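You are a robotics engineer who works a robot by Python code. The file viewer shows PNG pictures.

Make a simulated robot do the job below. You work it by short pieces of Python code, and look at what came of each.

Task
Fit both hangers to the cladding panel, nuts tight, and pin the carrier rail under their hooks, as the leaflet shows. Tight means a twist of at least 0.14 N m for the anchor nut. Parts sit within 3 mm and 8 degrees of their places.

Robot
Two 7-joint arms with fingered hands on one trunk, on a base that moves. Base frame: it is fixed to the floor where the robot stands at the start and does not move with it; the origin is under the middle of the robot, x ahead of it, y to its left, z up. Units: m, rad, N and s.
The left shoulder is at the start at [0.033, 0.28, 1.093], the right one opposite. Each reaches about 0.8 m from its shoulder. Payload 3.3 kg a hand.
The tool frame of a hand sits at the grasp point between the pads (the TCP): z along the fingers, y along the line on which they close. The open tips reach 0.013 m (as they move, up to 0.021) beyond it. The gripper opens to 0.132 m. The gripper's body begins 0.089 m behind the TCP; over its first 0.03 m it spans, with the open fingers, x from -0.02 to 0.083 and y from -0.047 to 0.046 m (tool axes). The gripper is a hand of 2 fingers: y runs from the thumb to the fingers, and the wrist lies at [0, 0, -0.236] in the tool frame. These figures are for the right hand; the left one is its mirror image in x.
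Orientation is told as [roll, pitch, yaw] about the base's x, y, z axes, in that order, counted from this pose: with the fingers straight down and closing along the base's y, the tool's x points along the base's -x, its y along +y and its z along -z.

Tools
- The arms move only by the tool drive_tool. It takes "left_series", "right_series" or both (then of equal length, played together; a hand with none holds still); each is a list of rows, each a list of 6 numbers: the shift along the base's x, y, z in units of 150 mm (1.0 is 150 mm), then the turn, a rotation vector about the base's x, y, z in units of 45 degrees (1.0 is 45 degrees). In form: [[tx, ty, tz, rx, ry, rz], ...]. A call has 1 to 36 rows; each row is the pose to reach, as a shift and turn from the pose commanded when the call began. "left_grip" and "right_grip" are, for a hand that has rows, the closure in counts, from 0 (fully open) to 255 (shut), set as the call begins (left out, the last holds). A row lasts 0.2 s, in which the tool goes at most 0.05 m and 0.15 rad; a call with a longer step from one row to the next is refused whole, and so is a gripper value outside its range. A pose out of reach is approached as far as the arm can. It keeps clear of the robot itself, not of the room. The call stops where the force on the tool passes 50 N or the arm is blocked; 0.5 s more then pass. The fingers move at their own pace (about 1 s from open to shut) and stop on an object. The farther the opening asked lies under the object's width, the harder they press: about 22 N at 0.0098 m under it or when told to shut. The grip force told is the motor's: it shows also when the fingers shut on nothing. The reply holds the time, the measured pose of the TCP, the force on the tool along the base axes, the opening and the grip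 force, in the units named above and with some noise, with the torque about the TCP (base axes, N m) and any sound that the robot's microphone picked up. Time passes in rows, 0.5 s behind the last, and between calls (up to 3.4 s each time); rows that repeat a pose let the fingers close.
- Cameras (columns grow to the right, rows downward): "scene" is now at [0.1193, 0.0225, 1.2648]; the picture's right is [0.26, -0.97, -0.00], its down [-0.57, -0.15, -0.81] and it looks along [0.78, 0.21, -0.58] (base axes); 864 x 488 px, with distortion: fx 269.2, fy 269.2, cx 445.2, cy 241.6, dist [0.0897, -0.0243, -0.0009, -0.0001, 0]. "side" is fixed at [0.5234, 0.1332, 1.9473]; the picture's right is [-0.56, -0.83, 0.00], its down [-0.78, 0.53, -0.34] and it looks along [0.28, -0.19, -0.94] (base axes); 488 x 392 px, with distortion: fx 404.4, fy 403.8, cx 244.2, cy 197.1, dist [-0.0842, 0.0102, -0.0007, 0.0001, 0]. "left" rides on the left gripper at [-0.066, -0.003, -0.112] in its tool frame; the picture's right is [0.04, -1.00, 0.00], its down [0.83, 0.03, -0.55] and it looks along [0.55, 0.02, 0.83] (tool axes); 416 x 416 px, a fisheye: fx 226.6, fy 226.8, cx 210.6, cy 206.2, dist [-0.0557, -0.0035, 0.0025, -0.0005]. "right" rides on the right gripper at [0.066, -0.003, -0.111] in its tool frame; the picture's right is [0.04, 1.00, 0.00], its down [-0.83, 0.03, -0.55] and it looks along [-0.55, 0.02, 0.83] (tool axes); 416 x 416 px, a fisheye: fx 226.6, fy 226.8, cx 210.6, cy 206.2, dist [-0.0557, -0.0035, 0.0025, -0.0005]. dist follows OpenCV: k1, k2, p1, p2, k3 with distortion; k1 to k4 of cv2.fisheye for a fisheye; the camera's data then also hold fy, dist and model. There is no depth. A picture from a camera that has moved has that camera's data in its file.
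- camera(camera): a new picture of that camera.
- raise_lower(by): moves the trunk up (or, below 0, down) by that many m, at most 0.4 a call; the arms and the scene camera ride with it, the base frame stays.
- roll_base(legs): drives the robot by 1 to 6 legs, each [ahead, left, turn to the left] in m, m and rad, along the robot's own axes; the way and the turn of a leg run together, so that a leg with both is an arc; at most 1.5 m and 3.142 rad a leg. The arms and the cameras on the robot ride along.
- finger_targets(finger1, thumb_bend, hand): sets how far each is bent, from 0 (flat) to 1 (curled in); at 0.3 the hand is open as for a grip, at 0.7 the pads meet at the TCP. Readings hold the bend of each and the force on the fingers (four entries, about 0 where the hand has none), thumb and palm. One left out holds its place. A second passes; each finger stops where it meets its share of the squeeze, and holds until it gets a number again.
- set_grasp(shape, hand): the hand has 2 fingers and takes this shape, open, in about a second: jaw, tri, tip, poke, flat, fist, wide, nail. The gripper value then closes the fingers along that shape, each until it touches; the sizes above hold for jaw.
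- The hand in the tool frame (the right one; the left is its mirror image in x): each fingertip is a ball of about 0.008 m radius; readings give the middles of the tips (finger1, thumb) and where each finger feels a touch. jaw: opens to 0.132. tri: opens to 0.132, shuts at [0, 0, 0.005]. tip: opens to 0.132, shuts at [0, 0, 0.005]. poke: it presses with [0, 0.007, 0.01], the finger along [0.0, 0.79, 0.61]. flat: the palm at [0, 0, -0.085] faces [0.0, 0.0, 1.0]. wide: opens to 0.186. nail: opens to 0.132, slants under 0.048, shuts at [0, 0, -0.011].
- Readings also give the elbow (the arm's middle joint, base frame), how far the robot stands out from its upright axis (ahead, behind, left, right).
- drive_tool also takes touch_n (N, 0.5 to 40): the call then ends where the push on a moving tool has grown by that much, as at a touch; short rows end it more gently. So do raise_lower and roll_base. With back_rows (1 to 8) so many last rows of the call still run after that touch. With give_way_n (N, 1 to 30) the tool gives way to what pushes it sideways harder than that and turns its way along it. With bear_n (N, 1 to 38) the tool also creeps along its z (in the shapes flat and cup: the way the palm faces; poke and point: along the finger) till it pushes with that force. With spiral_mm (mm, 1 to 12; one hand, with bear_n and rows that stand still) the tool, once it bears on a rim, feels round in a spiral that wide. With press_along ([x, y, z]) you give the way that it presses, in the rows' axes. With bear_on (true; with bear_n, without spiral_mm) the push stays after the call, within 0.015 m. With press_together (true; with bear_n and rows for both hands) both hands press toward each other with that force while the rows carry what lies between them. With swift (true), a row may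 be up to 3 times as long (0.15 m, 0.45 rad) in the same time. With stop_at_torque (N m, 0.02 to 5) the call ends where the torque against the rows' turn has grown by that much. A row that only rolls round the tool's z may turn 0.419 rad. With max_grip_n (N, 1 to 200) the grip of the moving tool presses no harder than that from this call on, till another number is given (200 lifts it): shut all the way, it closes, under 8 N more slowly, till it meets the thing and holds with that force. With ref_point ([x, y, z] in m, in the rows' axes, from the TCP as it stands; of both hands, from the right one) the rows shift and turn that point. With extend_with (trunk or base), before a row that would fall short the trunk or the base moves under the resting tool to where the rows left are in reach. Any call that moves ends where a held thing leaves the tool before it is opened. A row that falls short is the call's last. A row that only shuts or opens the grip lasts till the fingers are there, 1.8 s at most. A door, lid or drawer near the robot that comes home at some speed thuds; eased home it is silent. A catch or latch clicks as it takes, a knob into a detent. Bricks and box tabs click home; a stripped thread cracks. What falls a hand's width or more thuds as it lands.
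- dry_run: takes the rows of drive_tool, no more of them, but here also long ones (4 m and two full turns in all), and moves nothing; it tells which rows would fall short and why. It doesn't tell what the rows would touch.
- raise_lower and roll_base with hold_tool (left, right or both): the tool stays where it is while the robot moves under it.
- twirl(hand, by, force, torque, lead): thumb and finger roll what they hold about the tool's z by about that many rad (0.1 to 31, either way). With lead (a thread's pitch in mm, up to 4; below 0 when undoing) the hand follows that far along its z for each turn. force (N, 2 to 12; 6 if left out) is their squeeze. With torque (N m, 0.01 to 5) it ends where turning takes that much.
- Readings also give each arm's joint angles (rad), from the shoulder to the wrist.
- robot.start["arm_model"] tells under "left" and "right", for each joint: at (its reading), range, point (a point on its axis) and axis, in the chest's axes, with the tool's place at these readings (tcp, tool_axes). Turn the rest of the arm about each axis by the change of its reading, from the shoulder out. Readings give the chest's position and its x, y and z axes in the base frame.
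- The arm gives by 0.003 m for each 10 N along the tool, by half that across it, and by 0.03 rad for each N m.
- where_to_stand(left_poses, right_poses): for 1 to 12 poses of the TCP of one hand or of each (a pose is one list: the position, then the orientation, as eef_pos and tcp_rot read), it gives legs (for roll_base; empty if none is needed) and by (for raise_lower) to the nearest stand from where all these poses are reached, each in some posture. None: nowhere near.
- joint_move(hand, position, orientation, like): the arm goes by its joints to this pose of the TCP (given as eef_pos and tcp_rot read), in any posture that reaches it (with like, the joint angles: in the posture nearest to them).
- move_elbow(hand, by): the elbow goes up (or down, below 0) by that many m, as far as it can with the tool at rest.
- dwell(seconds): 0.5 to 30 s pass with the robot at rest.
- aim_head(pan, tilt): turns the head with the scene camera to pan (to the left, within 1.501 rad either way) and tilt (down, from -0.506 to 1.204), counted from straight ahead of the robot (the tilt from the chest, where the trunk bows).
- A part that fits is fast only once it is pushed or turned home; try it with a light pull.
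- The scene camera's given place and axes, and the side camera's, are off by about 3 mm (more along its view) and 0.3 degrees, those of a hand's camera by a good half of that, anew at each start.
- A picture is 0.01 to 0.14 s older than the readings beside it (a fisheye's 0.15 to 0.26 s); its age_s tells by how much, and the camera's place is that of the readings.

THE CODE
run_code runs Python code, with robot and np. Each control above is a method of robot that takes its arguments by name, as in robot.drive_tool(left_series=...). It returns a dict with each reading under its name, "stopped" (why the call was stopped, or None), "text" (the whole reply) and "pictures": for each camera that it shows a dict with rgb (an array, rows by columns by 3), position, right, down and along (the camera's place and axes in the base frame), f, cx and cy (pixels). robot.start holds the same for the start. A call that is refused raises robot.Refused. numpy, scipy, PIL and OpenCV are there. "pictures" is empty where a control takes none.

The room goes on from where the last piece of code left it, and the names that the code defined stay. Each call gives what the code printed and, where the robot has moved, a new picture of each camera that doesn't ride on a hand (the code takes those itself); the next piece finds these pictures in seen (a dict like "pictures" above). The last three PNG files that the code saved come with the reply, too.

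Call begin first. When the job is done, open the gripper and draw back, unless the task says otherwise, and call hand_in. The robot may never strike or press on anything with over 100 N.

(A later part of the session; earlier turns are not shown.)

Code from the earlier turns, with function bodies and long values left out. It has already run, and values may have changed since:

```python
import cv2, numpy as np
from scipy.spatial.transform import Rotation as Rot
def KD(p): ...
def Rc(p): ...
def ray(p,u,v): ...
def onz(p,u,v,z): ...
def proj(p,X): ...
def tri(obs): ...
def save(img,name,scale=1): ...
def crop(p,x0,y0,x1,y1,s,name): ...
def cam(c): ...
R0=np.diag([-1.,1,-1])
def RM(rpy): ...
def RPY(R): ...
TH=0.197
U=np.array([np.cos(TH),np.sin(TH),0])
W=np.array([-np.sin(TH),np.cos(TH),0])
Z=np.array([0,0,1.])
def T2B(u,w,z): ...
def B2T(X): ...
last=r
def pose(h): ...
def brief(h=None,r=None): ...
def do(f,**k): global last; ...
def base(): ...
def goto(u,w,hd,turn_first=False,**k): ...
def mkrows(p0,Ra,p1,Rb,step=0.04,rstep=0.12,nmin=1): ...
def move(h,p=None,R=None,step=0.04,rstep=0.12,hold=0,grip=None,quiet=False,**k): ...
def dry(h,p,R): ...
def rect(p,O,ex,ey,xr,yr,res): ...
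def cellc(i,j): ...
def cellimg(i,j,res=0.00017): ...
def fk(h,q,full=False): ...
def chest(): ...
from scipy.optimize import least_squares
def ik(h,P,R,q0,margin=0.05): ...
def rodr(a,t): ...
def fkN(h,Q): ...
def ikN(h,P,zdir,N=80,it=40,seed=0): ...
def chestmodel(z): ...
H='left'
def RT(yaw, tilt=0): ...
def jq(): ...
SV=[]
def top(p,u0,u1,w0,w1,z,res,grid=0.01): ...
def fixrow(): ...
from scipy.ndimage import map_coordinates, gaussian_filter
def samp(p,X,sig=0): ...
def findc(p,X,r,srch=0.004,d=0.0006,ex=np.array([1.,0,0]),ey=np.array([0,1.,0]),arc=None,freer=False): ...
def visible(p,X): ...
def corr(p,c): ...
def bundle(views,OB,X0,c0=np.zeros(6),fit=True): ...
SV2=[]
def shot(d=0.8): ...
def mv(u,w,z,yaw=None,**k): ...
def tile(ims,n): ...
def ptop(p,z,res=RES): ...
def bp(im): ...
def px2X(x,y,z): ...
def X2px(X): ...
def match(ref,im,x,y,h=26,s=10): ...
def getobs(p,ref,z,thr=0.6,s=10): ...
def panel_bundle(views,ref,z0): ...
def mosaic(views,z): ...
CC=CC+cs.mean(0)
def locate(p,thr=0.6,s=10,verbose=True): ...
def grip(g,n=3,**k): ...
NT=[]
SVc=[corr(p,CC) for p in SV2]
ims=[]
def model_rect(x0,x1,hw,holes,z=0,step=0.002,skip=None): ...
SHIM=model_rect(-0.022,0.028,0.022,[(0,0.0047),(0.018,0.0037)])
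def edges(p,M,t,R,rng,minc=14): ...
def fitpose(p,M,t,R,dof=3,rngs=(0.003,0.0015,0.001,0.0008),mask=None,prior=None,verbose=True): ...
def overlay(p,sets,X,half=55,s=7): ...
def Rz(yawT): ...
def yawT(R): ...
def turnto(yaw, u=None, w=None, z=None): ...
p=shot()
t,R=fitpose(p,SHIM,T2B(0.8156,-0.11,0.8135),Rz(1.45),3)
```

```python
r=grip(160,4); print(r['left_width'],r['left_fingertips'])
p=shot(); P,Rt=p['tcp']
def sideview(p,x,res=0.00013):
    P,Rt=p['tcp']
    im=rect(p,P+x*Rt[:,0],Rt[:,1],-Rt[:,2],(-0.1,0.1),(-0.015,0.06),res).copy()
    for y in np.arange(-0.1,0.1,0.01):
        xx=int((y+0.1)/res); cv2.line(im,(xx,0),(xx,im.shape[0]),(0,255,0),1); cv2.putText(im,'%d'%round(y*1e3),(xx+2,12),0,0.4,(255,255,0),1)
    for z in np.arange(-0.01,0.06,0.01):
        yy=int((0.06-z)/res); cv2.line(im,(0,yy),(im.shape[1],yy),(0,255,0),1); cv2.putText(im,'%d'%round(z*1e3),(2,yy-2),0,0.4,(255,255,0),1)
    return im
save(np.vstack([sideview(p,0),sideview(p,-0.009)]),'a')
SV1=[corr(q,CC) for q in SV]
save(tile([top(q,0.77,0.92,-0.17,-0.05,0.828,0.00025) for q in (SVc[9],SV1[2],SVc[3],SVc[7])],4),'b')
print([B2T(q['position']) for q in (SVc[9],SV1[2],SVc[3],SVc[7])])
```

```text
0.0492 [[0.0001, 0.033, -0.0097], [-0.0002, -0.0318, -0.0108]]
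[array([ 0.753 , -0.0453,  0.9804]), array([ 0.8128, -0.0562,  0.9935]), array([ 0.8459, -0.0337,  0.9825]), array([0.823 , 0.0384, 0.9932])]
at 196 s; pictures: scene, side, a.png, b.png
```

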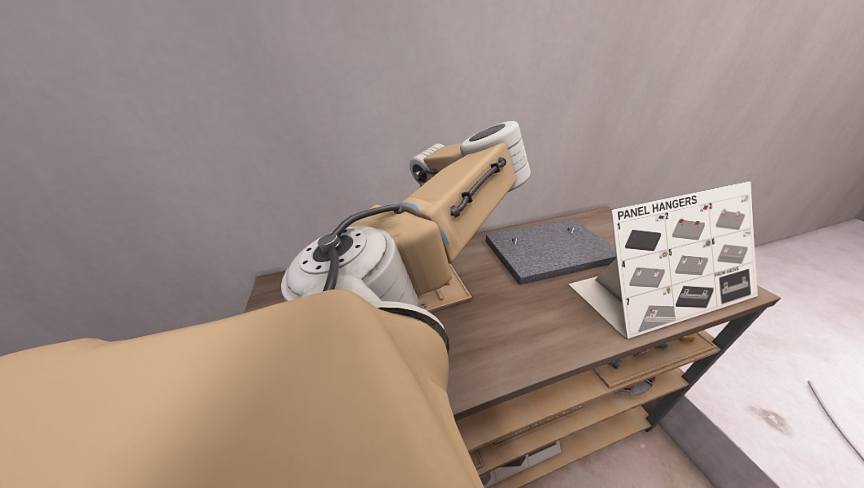

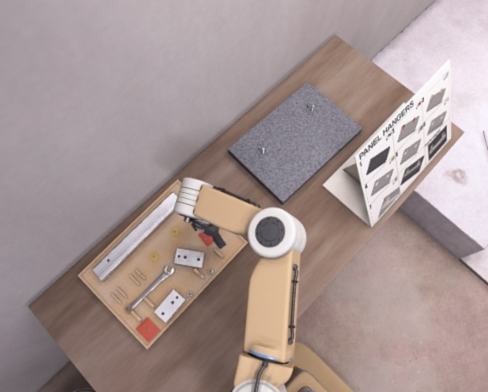

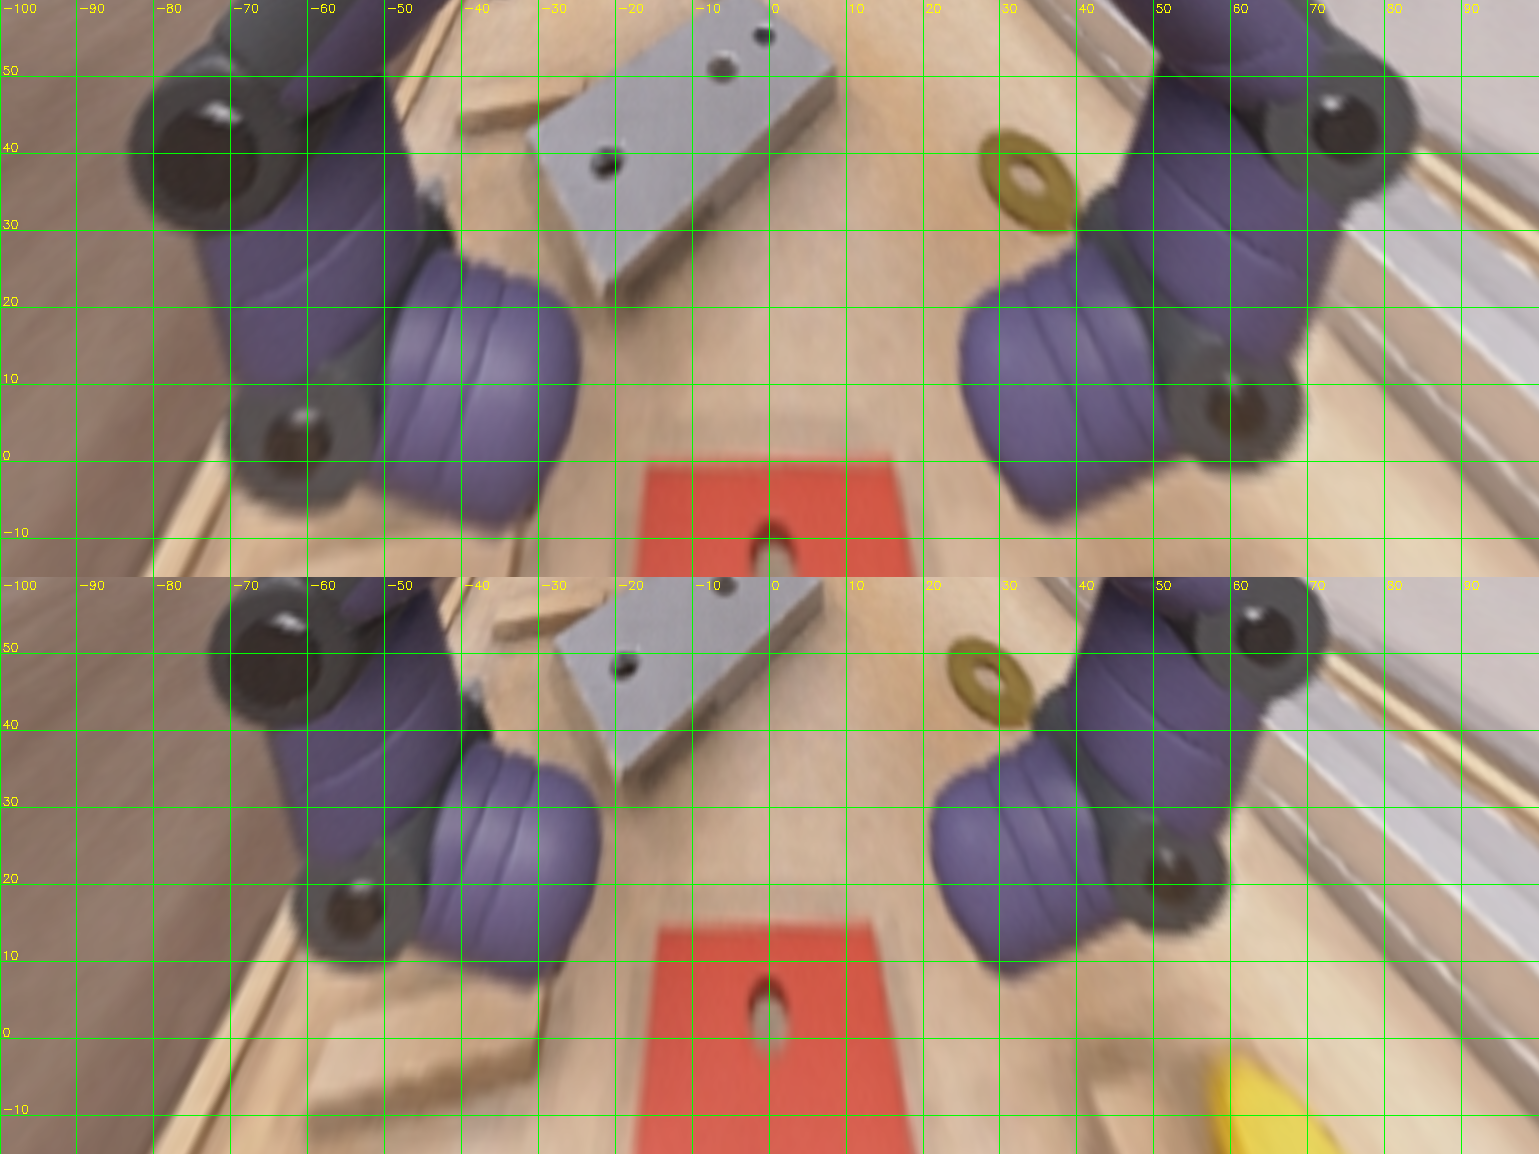

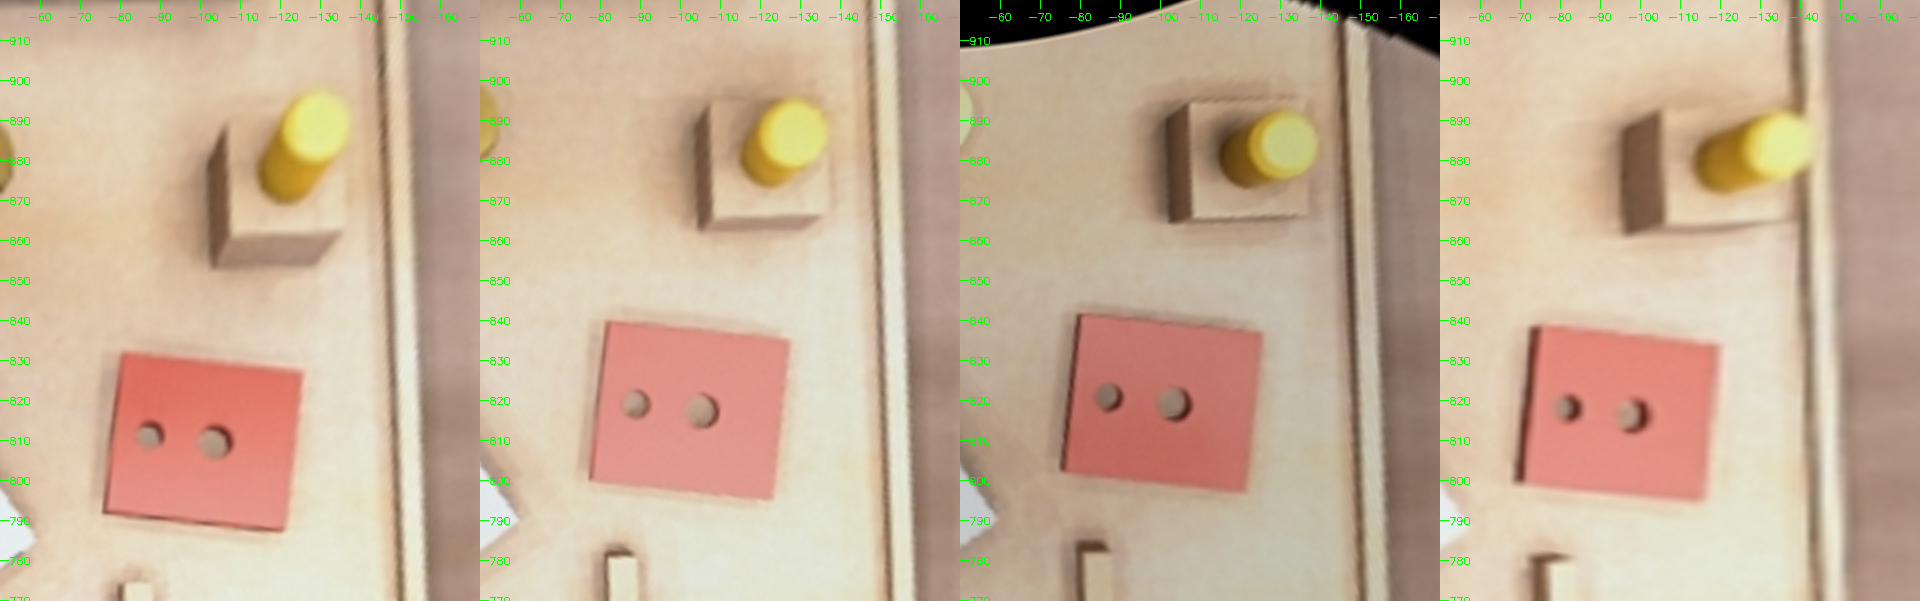

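```python
def perr(p,R):
    P,Rm=pose(H); return P-p,Rot.from_matrix(Rm@R.T).as_rotvec()
def fine(p,R,tol=0.0005,rtol=0.006,n=4,verbose=True,step=0.02,**k):
    for i in range(n):
        r=move(H,p,R,step=step,hold=2,quiet=True,**k)
        e,er=perr(p,R)
        if verbose: print('  fine',i,np.round(B2T(e)*1e3,1),np.round(er,3),r['stopped'])
        if r['stopped'] or (np.linalg.norm(e)<tol and np.linalg.norm(er)<rtol): break
    return r
def rel(d,n=None,rv=(0,0,0),step=0.01,hold=0,**k):
    d=np.array(d,float); rv=np.array(rv,float)
    n=n or int(max(1,np.ceil(np.linalg.norm(d)/step),np.ceil(np.linalg.norm(rv)/0.12)))
    rows=[list(map(float,np.r_[d*(i/n)/0.15,rv*(i/n)/(np.pi/4)])) for i in range(1,n+1)]
    rows+=[rows[-1]]*hold
    return do('drive_tool',left_series=rows,**k)
def st():
    r=last; print('t',r['clock'],'T',B2T(pose(H)[0]),'rpy',r['left_tcp_rot'],'F',B2T(r['left_wrist_force']),'M',B2T(r['left_ft_torque']),'w',r['left_width'],'g',r['left_grasp_force'],'ff',r['left_finger forces'],'stop',r['stopped'])
def extra():
    for l in last['text'].split('\n'):
        if not l.startswith(('clock','left_','right_','trunk travel','robot x','stands out','chest ','head pan')): print('  >>',l)
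do('set_grasp',shape='tip',hand=H)
r=grip(225,5); print(r['left_width'],r['left_fingertips'])
tS=t.copy(); RS=R.copy()
Rg=RT(yawT(RS)-np.pi)
fine(tS+RS[:,0]*0.003+0.021*Z,Rg)
p=shot(); save(p['rgb'][::-1,::-1][60:330,60:350],'a',4); st()
```

```text
0.0143 [[0.0005, 0.0141, 0.0046], [0.0006, -0.016, 0.0051]]
  fine 0 [-0.9  0.5 -1.3] [ 0.007 -0.    -0.005] None
  fine 1 [ 1.7 -0.8  1.8] [-0.002 -0.006  0.006] None
  fine 2 [-1.1  0.3 -0.9] [-0.     0.001 -0.004] None
  fine 3 [ 2.5  0.6 -0.3] [-0.001  0.003 -0.001] None
t 203.9 T [ 0.8179 -0.1061  0.8342] rpy [-0.003, -0.001, -1.484] F [ 0.843   0.6475 -0.2   ] M [-0.0294  0.0059  0.    ] w 0.0143 g 0.1 ff [0.0, 0.1, 0.0, 0.1, 0.0, 0.0] stop None
at 204 s; pictures: scene, side, a.png
```

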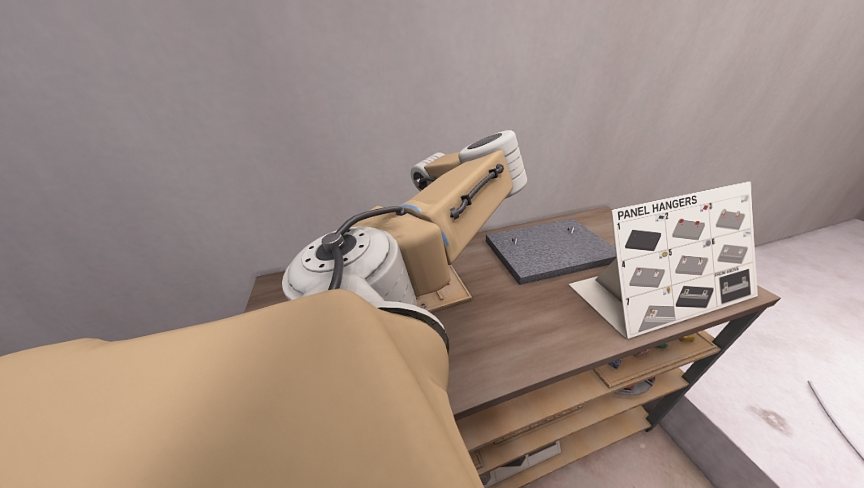

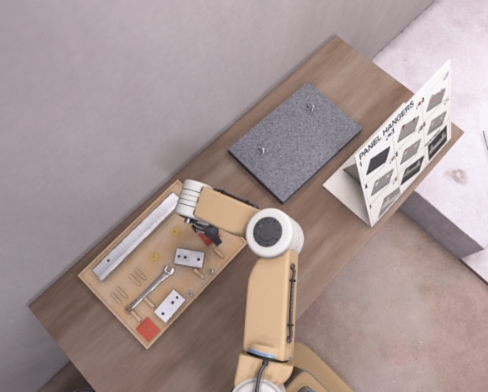

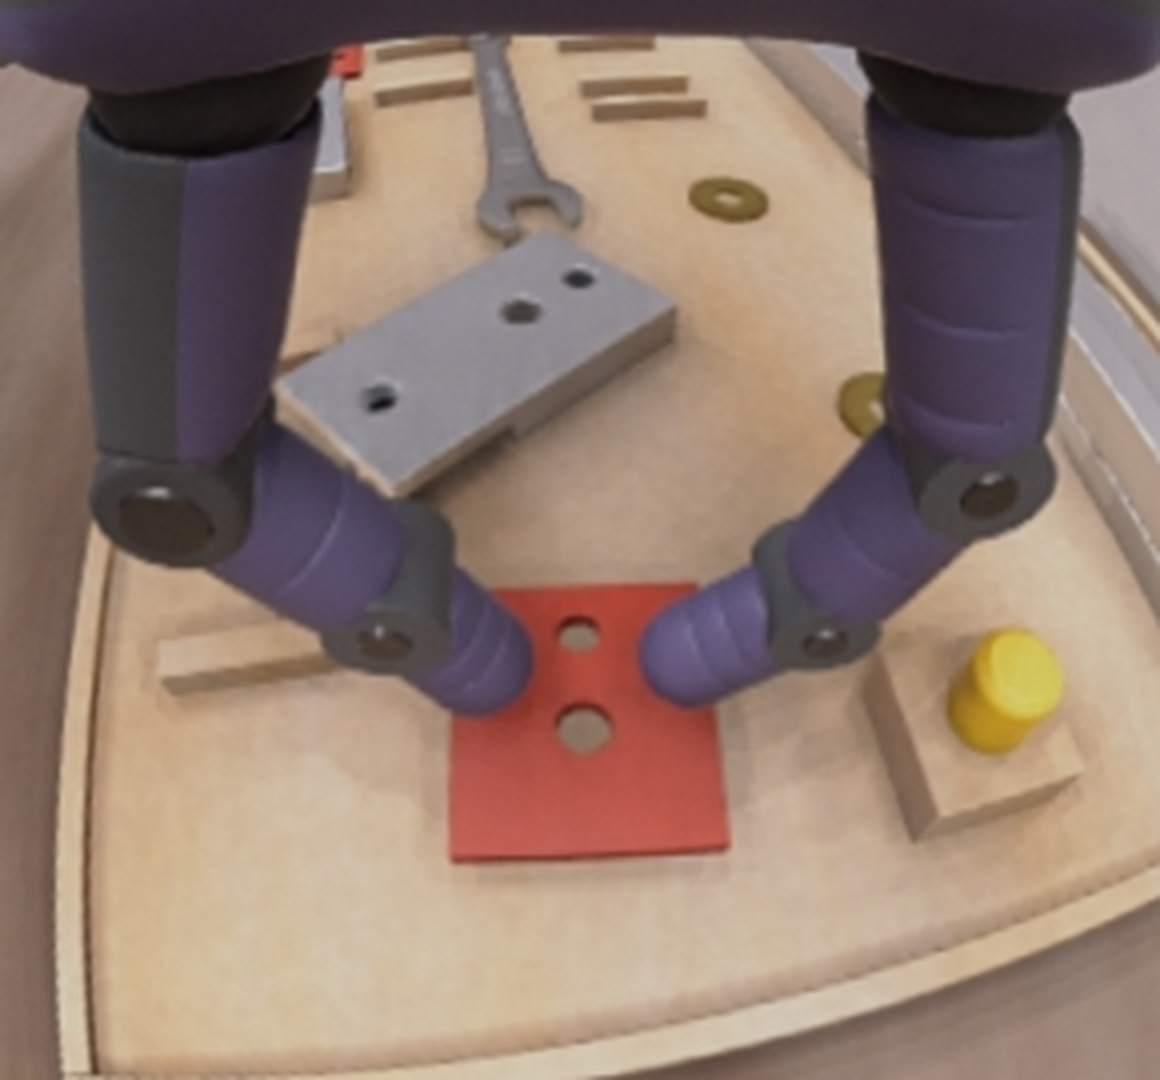

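```python
P0,Rr=pose(H); acc=np.zeros(3)
mk=lambda P:(P[:,0]<0.0)|(np.abs(P[:,1])<0.01)
tv0=None
for d in [0*U]+[-0.0005*U]*6+[0.0005*U]*6+[0.0005*W]*5+[-0.001*W]*4:
    rel(d,hold=1); acc+=d; e1=B2T(pose(H)[0]-P0)*1e3
    p=shot(0.6); tv,Rv=fitpose(p,SHIM,tS,RS,3,rngs=(0.0015,0.0008),mask=mk,verbose=False)
    print(np.round(B2T(acc)*1e3,1),'meas',np.round(e1,1),'settled',np.round(B2T(pose(H)[0]-P0)*1e3,1),'rot',np.round(B2T(Rot.from_matrix(pose(H)[1]@Rr.T).as_rotvec())*1e3),'shim seen off',np.round(B2T(tv-tS)*1e3,1)[:2])
```

```text
[0. 0. 0.] meas [0. 0. 0.] settled [0. 0. 0.] rot [0. 0. 0.] shim seen off [0.4 0.3]
[-0.5  0.   0. ] meas [0. 0. 0.] settled [0. 0. 0.] rot [0. 0. 0.] shim seen off [0.4 0.2]
[-1.  0.  0.] meas [-2.8 -0.9  2.1] settled [-2.8 -1.   2. ] rot [0. 0. 0.] shim seen off [-0.7  1.5]
[-1.5 -0.   0. ] meas [-3.  -1.3  1.5] settled [-3.  -1.3  1.6] rot [0. 0. 0.] shim seen off [1.  0.7]
[-2.  0.  0.] meas [-3.  -1.3  1.6] settled [-3.  -1.3  1.6] rot [0. 0. 0.] shim seen off [1.  0.7]
[-2.5  0.   0. ] meas [-3.  -1.3  1.6] settled [-3.  -1.3  1.6] rot [0. 0. 0.] shim seen off [1.  0.7]
[-3.  0.  0.] meas [-3.5 -1.6  1.4] settled [-3.5 -1.6  1.4] rot [0. 0. 0.] shim seen off [0.5 1.2]
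[-2.5  0.   0. ] meas [-3.3 -2.1  1.6] settled [-3.6 -1.7  1.7] rot [0. 0. 0.] shim seen off [0.2 0.3]
[-2.  0.  0.] meas [-2.7 -1.8  0.7] settled [-2.5 -1.6  0.9] rot [0. 0. 0.] shim seen off [0.4 0.9]
[-1.5 -0.   0. ] meas [-2.1 -1.4  0.3] settled [-2.1 -1.3  0.2] rot [ 2. -2. -0.] shim seen off [0.3 0.7]
[-1. -0.  0.] meas [-2.2 -1.3  0.2] settled [-2.1 -1.3  0.2] rot [ 2. -2. -0.] shim seen off [0.2 0.7]
[-0.5 -0.   0. ] meas [-2.1 -1.3  0.2] settled [-2.1 -1.3  0.2] rot [ 2. -2. -0.] shim seen off [0.3 0.6]
[ 0. -0.  0.] meas [-2.1 -1.3  0.2] settled [-2.1 -1.3  0.2] rot [ 2. -2. -0.] shim seen off [0.2 0.7]
[0.  0.5 0. ] meas [-1.7 -1.1  0.4] settled [-1.7 -1.1  0.4] rot [-0. -2. -2.] shim seen off [0.1 0.7]
[0. 1. 0.] meas [-1.4 -0.   1.9] settled [-1.5 -0.1  1.9] rot [-0. -2. -2.] shim seen off [-0.1 -0.7]
[0.  1.5 0. ] meas [-1.5 -0.1  1.9] settled [-1.5 -0.1  1.9] rot [-0. -2. -2.] shim seen off [-0.1 -0.7]
[0. 2. 0.] meas [-1.7  0.7 -0.5] settled [-1.7  0.7 -0.4] rot [-0. -2. -2.] shim seen off [-0.7  1.7]
[0.  2.5 0. ] meas [-1.1  0.1  0.6] settled [-1.1  0.1  0.5] rot [ 1. -1. -1.] shim seen off [1.7 0.3]
[0.  1.5 0. ] meas [-1.5 -0.   3.1] settled [-1.6 -0.2  3.1] rot [ 1. -1. -1.] shim seen off [-0.   1.1]
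[0.  0.5 0. ] meas [ 0.1 -0.8  2.1] settled [ 0.  -0.9  2.2] rot [ 1. -1. -1.] shim seen off [-0.3  1.1]
[ 0.  -0.5  0. ] meas [-0.8 -2.9  1. ] settled [-0.9 -2.9  1.1] rot [ 1. -0. -3.] shim seen off [0.3 0.8]
[ 0.  -1.5  0. ] meas [-0.7 -2.9  2.4] settled [-0.7 -3.   2.4] rot [-0. -1. -3.] shim seen off [-0.6  0.5]
at 229 s; pictures: scene, side
```

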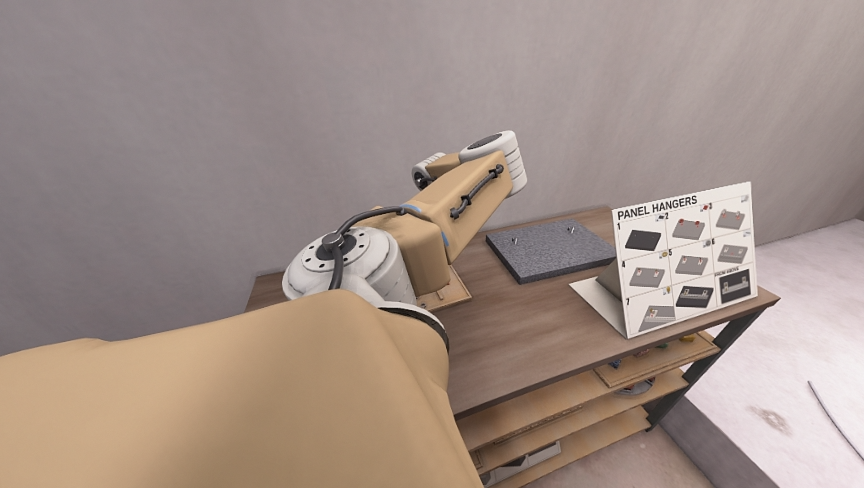

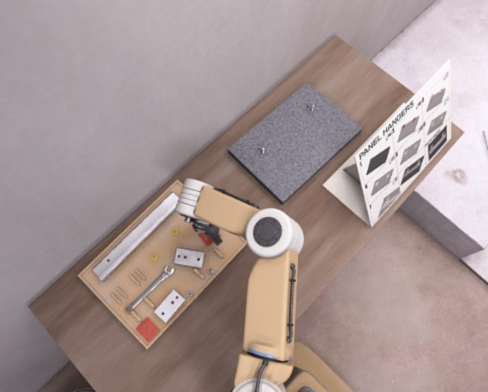

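```python
CMD={'p':pose(H)[0],'R':pose(H)[1],'n':1}
def resync():
    CMD.update(p=pose(H)[0],R=pose(H)[1],n=1)
def blend():
    CMD['n']=min(CMD['n']+1,5); a=1/CMD['n']; P,Rm=pose(H)
    if np.linalg.norm(P-CMD['p'])>0.005: resync(); return
    CMD['p']=CMD['p']+a*(P-CMD['p']); CMD['R']=Rot.from_rotvec(a*Rot.from_matrix(Rm@CMD['R'].T).as_rotvec()).as_matrix()@CMD['R']
def go(p=None,R=None,step=0.03,rstep=0.12,hold=1,free=True,show=True,**k):
    p=CMD['p'] if p is None else np.array(p,float); R=CMD['R'] if R is None else R
    rows=mkrows(CMD['p'],CMD['R'],p,R,step,rstep)
    if len(rows)+hold>36: rows=mkrows(CMD['p'],CMD['R'],p,R,10,10,36-hold)
    rows+=[rows[-1]]*hold
    r=do('drive_tool',left_series=rows,**k)
    if r['stopped'] or 'bear_n' in k or 'give_way_n' in k: resync()
    else:
        CMD['p']=p; CMD['R']=R
        if free: blend()
    if show: st(); extra()
    return r
def god(d,**k): return go(CMD['p']+np.array(d),**k)
_goto=goto
def goto(*a,**k):
    r=_goto(*a,**k); resync(); return r
_turnto=turnto
def turnto(*a,**k):
    _turnto(*a,**k); resync()
go(tS+RS[:,0]*0.003+0.017*Z,Rg)
god(-0.008*Z,step=0.001,touch_n=2.0)
god(0*Z,hold=3,bear_n=3)
```

```text
t 229.9 T [ 0.8145 -0.1063  0.8296] rpy [-0.003, 0.001, -1.477] F [ 0.2159 -0.451  -0.1   ] M [0.0118 0.0078 0.03  ] w 0.0143 g 0.1 ff [0.1, 0.1, 0.0, 0.0, 0.0, 0.1] stop None
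  >> left joints allow a turn about the tool's z of: [0.873, -5.934]
t 231.0 T [ 0.8161 -0.1065  0.8269] rpy [-0.003, 0.001, -1.477] F [0.8824 0.3337 0.1   ] M [-0.0098 -0.049   0.02  ] w 0.0144 g 0.0 ff [0.0, 0.0, 0.0, 0.0, 0.0, 0.1] stop stopped in row 3 (left hand): the force on the tool changed by as much as was asked; the commanded pose now lies on the row's line, as far along as the tool got
  >> left joints allow a turn about the tool's z of: [0.873, -5.934]
  >> stopped in row 3 (left hand): the force on the tool changed by as much as was asked; the commanded pose now lies on the row's line, as far along as the tool got
t 232.3 T [ 0.8159 -0.1061  0.8265] rpy [0.001, -0.003, -1.478] F [-1.4704 -1.2361  2.    ] M [0.0294 0.0451 0.02  ] w 0.0165 g 0.1 ff [0.0, 0.1, 0.1, 0.0, 2.4, 0.0] stop None
  >> left joints allow a turn about the tool's z of: [0.873, -5.934]
at 232 s; pictures: scene, side
```

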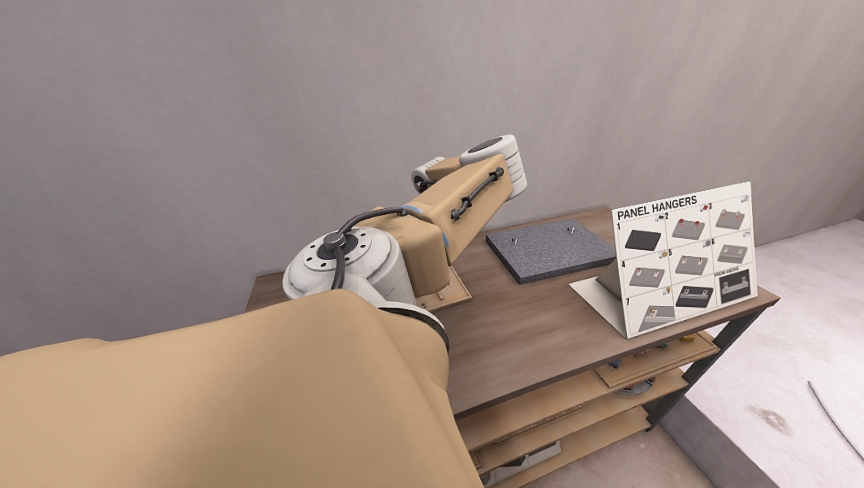

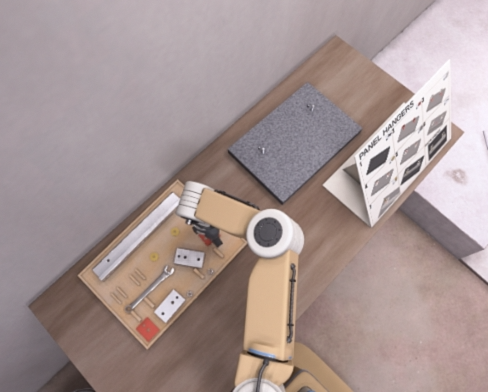

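```python
god(-0.018*W-0.010*U,step=0.003,hold=1,bear_n=4)
p=shot(0.5); a=p['rgb'][::-1,::-1][60:330,60:350]
god(-0.018*U,step=0.003,hold=1,bear_n=4)
p=shot(0.5); b=p['rgb'][::-1,::-1][60:330,60:350]
save(np.hstack([a,b]),'a',3)
```

```text
t 234.5 T [ 0.8057 -0.1242  0.8274] rpy [0.001, -0.001, -1.476] F [-0.4706 -0.314   3.3   ] M [-0.     0.051  0.01 ] w 0.0165 g 0.0 ff [0.0, 0.0, 0.0, 0.0, 3.4, 0.0] stop None
  >> left joints allow a turn about the tool's z of: [1.047, -5.76]
t 237.0 T [ 0.7877 -0.1237  0.8261] rpy [0.005, 0.001, -1.476] F [-0.3725 -0.3335  3.    ] M [-0.0117 -0.0588  0.03  ] w 0.0156 g 0.1 ff [3.4, 0.0, 0.0, 0.0, 0.0, 0.1] stop None
  >> left joints allow a turn about the tool's z of: [0.873, -5.76]
at 238 s; pictures: scene, side, a.png
```

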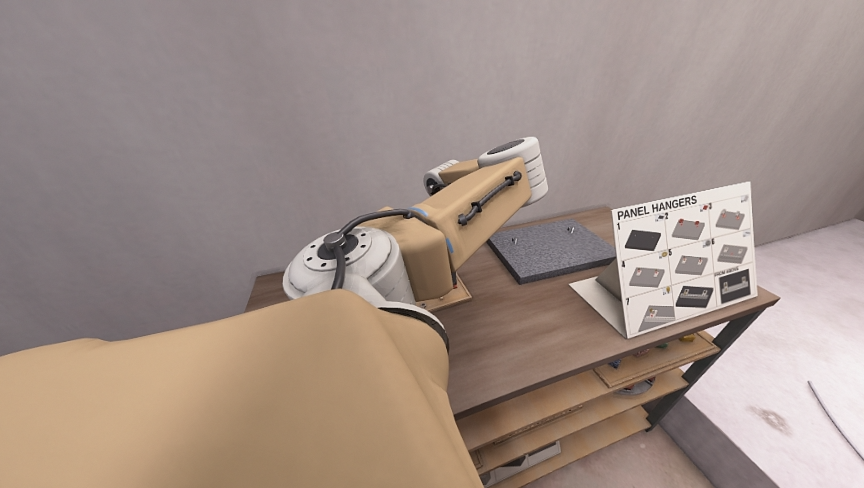

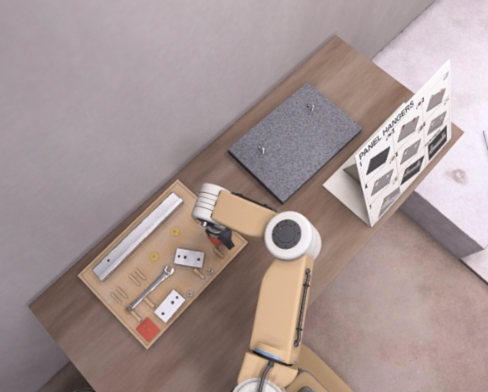

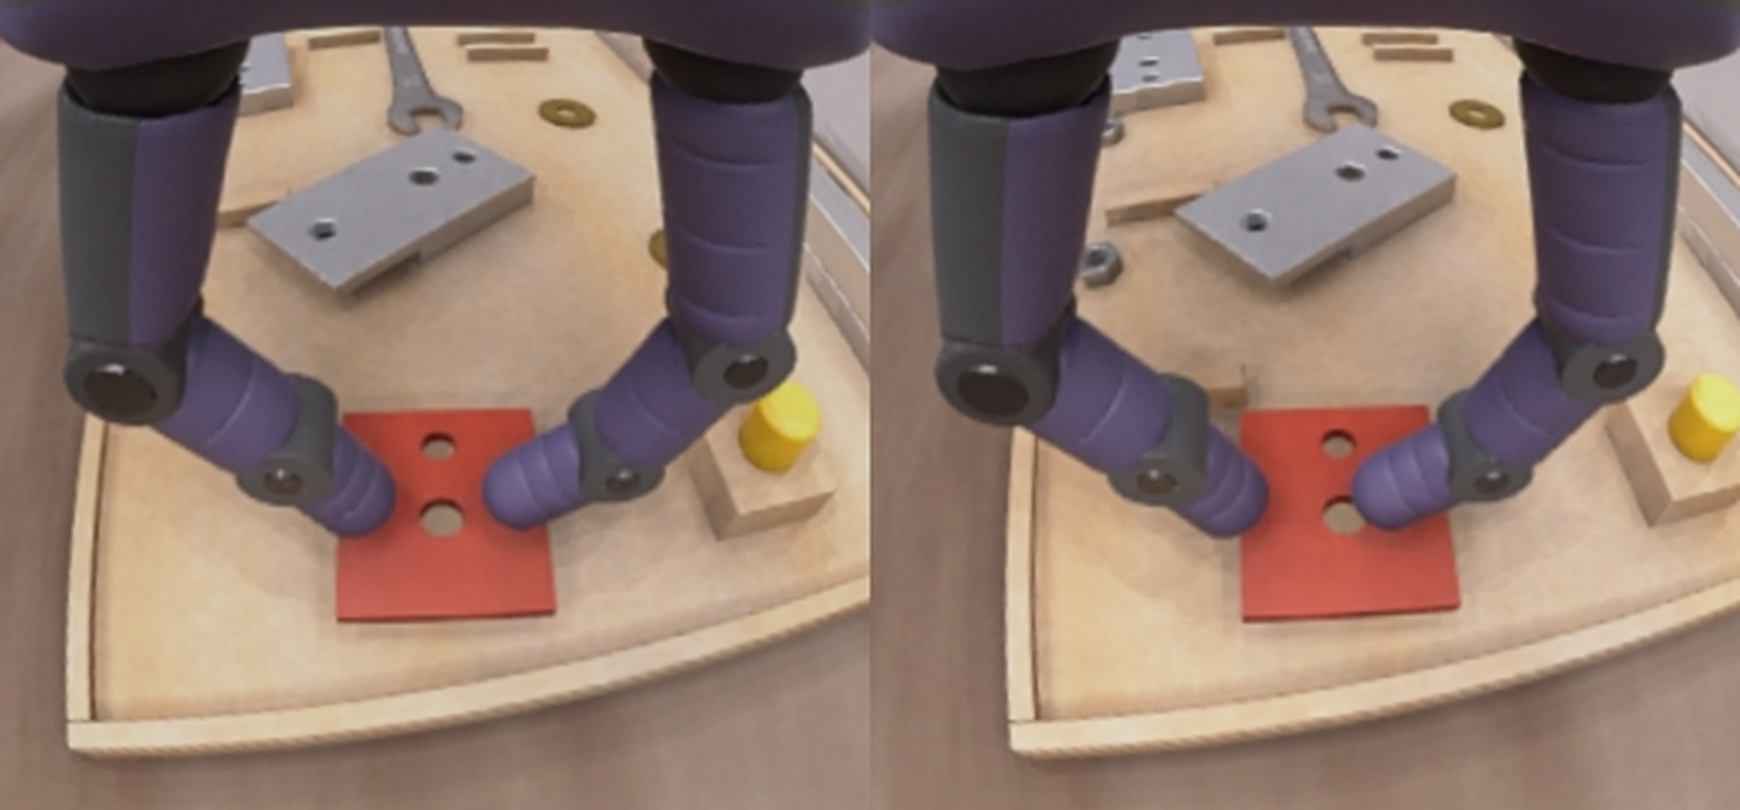

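```python
def extra():
    for l in last['text'].split('\n'):
        if not l.startswith(('clock','left_','right_','trunk travel','robot x','stands out','chest ','head pan','left joints allow','stopped in')): print('  >>',l)
god(0.035*Z,step=0.01)
do('set_grasp',shape='nail',hand=H); r=grip(158,5); print(r['left_width'],r['left_fingertips'])
p=shot()
tS,RS=fitpose(p,SHIM,T2B(0.794,-0.127,0.8135),RS,3,rngs=(0.005,0.003,0.0015,0.0008))
Rg=RT(yawT(RS)-np.pi)
go(tS+RS[:,0]*0.003+0.008*Z,Rg,step=0.01)
def intool(p,X): P,Rt=p['tcp']; return Rt.T@(X-P)
p=shot()
tS,RS=fitpose(p,SHIM,tS,RS,3,rngs=(0.002,0.0008)); print('in tool',intool(p,tS+RS[:,0]*0.003)*1e3)
save(overlay(p,[(SHIM[0]@RS.T+tS,(0,255,0))],tS,120,5),'a')
```

```text
t 239.1 T [ 0.7878 -0.1244  0.8613] rpy [0.003, -0.001, -1.476] F [-0.1961  0.0391 -0.5   ] M [-0.0235  0.0353 -0.01  ] w 0.0157 g 0.0 ff [0.1, 0.0, 0.0, 0.1, 0.0, 0.0] stop None
0.0506 [[0.0003, 0.0332, -0.0083], [0.0006, -0.0341, -0.0102]]
fit n 126 med px 0.17 T [ 0.7948 -0.1253  0.8135] rpy_T [0.     0.     1.4835]
t 245.0 T [ 0.7937 -0.1216  0.822 ] rpy [0.001, 0.002, -1.458] F [ 0.863  -0.2742 -0.8   ] M [0.0255 0.0255 0.03  ] w 0.0506 g 0.1 ff [0.0, 0.0, 0.0, 0.0, 0.0, 0.0] stop None
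fit n 126 med px 0.17 T [ 0.795  -0.1249  0.8135] rpy_T [0.     0.     1.4775]
in tool [-0.205   1.5868  8.198 ]
at 246 s; pictures: scene, side, a.png
```

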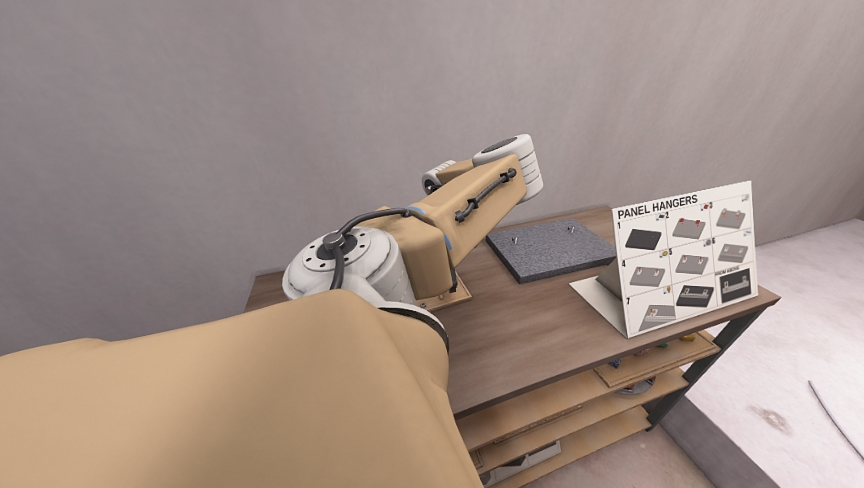

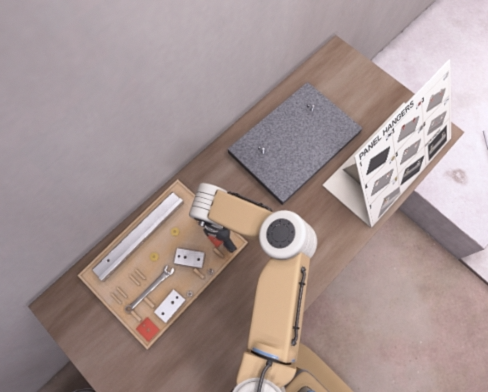

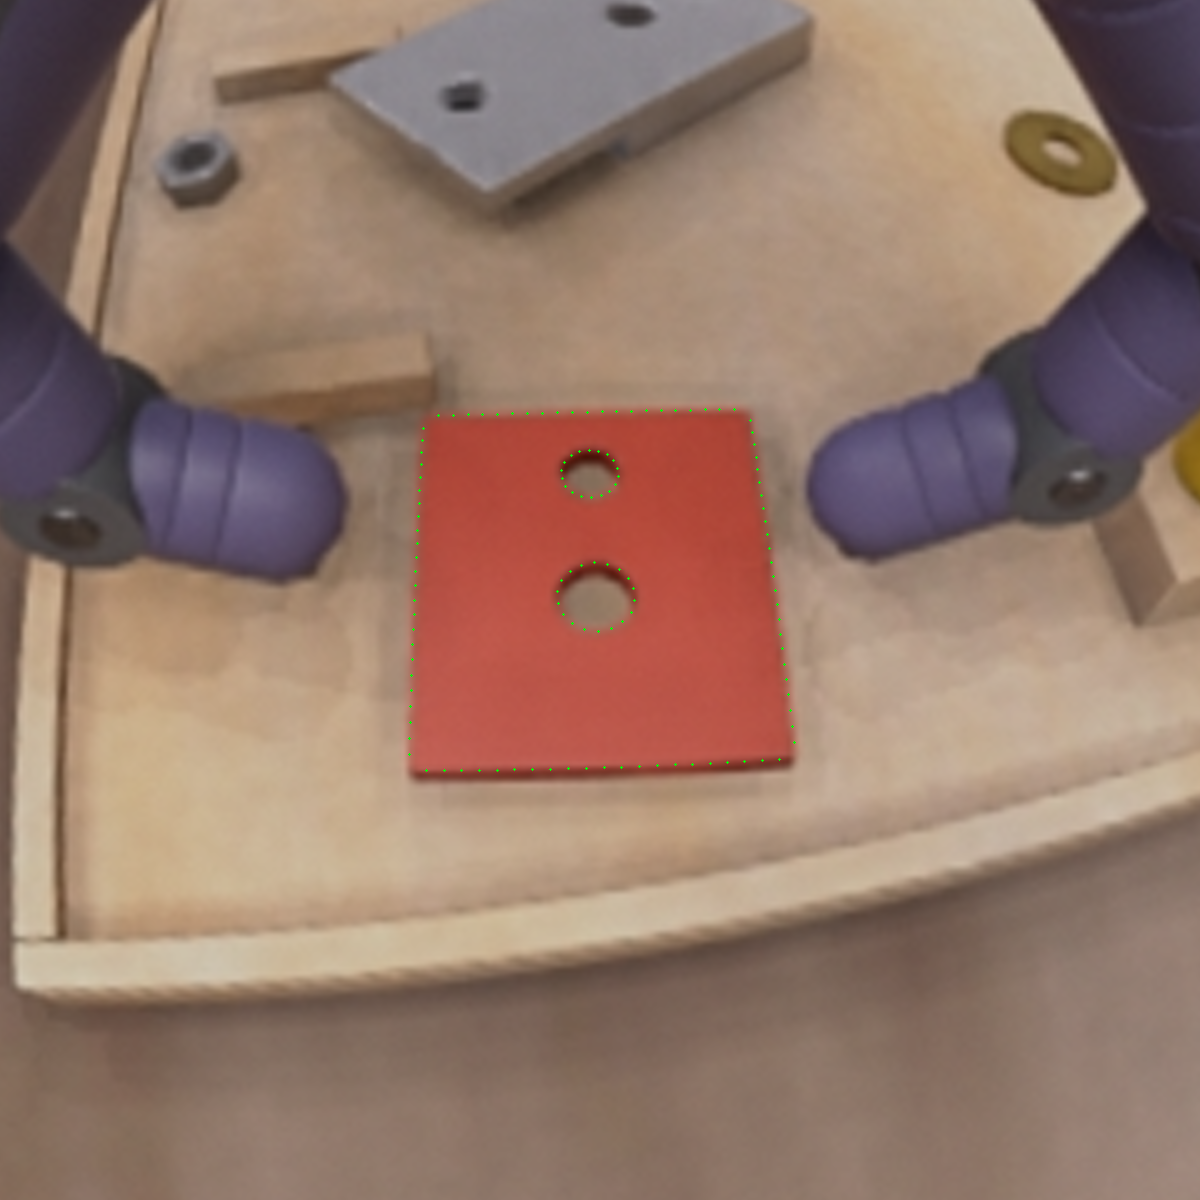

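```python
c=tS+RS[:,0]*0.003
go(np.r_[c[:2]+Rg[:2,1]*0.0003,0.8145],RT(yawT(RS)-np.pi),step=0.003)
god(0*Z,hold=6,bear_n=3); print(last['left_fingertips'])
p=shot(0.5)
tS,RS=fitpose(p,SHIM,tS,RS,3,rngs=(0.002,0.0008)); print('in tool',intool(p,tS+RS[:,0]*0.003)*1e3)
save(overlay(p,[],tS,120,5),'a')
```

```text
t 247.5 T [ 0.7945 -0.123   0.8148] rpy [0.0, 0.003, -1.469] F [ 0.0194  0.608  -0.6   ] M [-0.0157  0.0235  0.03  ] w 0.0506 g 0.1 ff [0.0, 0.0, 0.0, 0.0, 0.0, 0.0] stop None
t 249.2 T [ 0.7938 -0.1237  0.808 ] rpy [0.0, 0.004, -1.468] F [-1.4314 -0.5301  0.    ] M [ 0.0196 -0.0039 -0.02  ] w 0.0505 g 0.1 ff [0.7, 0.0, 0.0, 0.0, 0.0, 0.0] stop None
[[0.0003, 0.0332, -0.0083], [0.0006, -0.0341, -0.0102]]
fit n 126 med px 0.30 T [ 0.7934 -0.1246  0.8135] rpy_T [0.     0.     1.4777]
in tool [ 2.0222 -0.2121 -5.492 ]
at 250 s; pictures: scene, side, a.png
```

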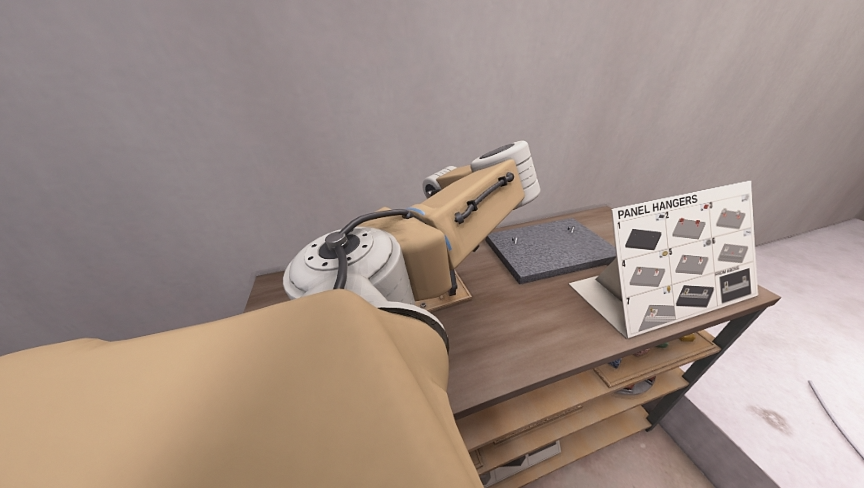

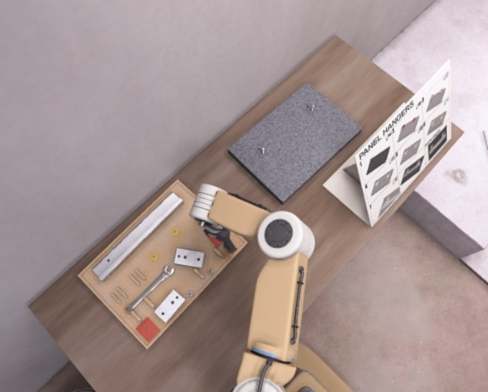

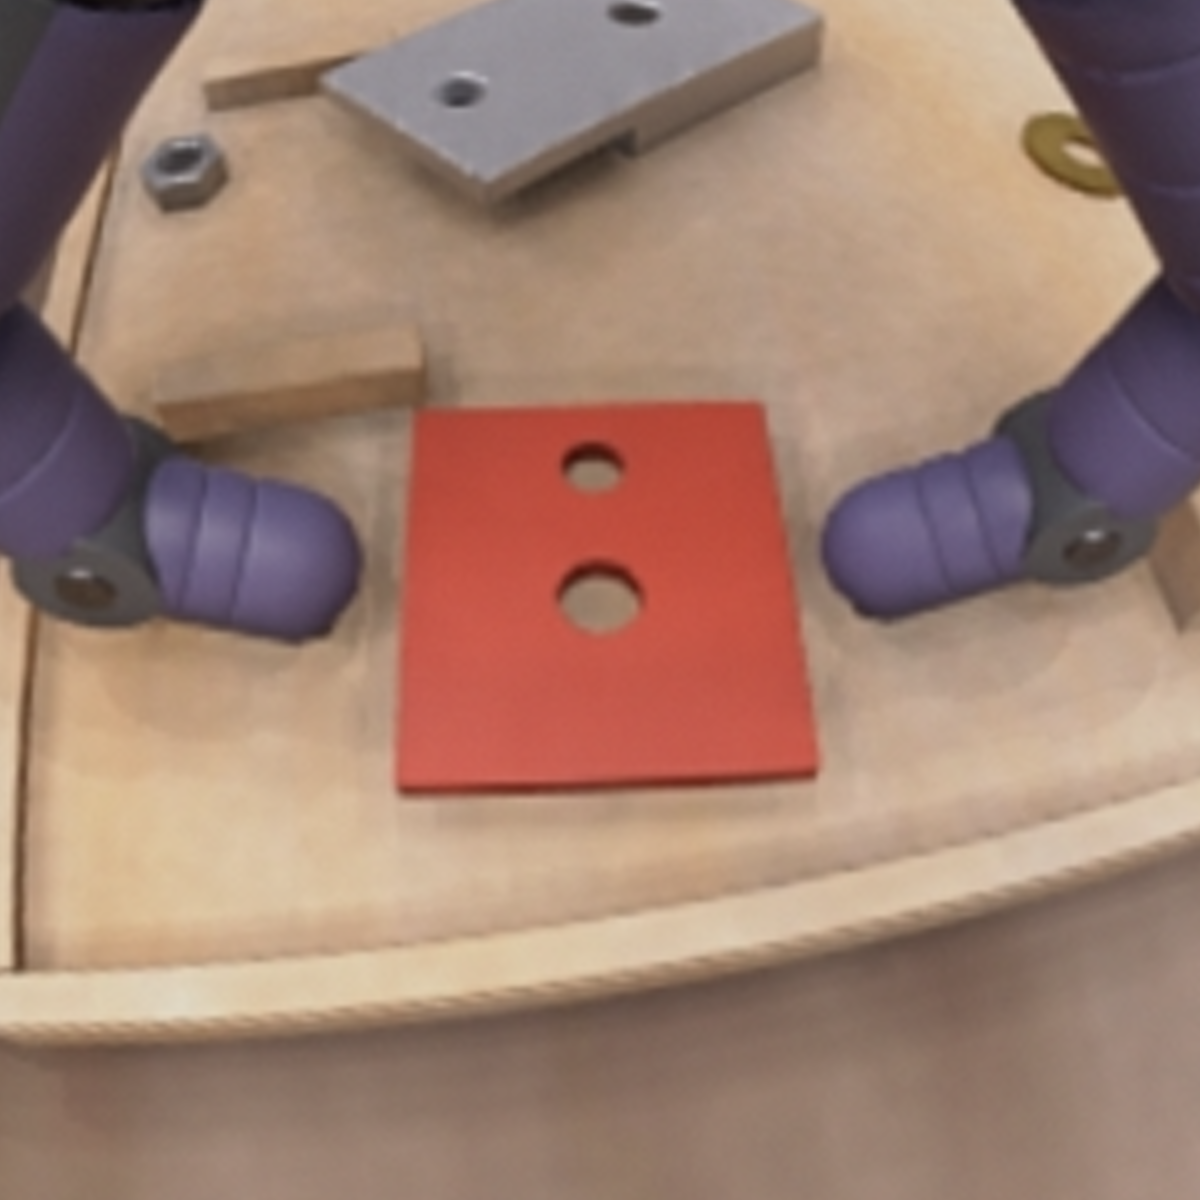

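```python
god(0*Z,hold=6,bear_n=3,left_grip=165); print(last['left_fingertips'])
god(0*Z,hold=4,bear_n=3); print(last['left_fingertips'])
god(0*Z,hold=6,bear_n=3,left_grip=255,max_grip_n=5); print(last['left_fingertips'])
p=shot(0.5); a=overlay(p,[],tS,110,4)
god(0.016*Z,step=0.004); print(last['left_fingertips'])
p=shot(0.5); b=overlay(p,[],p['tcp'][0],110,4)
save(np.hstack([a,b]),'a')
```

```text
t 251.5 T [ 0.7958 -0.1228  0.8064] rpy [0.001, 0.003, -1.47] F [-0.9024  0.588   2.7   ] M [ 0.0137 -0.0333  0.    ] w 0.0479 g 0.0 ff [2.1, 0.0, 0.0, 0.0, 0.5, 0.1] stop None
[[0.0006, 0.0306, -0.0107], [-0.0005, -0.0313, -0.0114]]
t 252.7 T [ 0.7959 -0.1227  0.8068] rpy [0.003, 0.004, -1.47] F [-0.7452 -0.1572  3.3   ] M [ 0.0314 -0.098  -0.03  ] w 0.0434 g 0.2 ff [3.4, 0.0, 0.0, 0.0, 0.1, 0.0] stop None
[[0.0006, 0.0306, -0.0107], [-0.0003, -0.0313, -0.0108]]
t 254.7 T [ 0.7956 -0.1229  0.8069] rpy [0.001, 0.004, -1.469] F [-0.5101  0.5097  4.4   ] M [ 0.0255 -0.0255 -0.01  ] w 0.0395 g 5.3 ff [4.1, 0.0, 0.0, 0.0, 3.5, 0.0] stop None
[[0.0006, 0.0277, -0.0117], [-0.0004, -0.0272, -0.012]]
t 256.5 T [ 0.7939 -0.1251  0.8201] rpy [0.001, 0.003, -1.471] F [-1.2159  0.0387 -0.3   ] M [ 0.0039  0.0196 -0.01  ] w 0.039 g 5.3 ff [3.2, 0.1, 0.0, 0.1, 3.0, 0.0] stop None
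[[-0.0005, 0.027, -0.0109], [-0.0004, -0.0272, -0.012]]
at 257 s; pictures: scene, side, a.png
```

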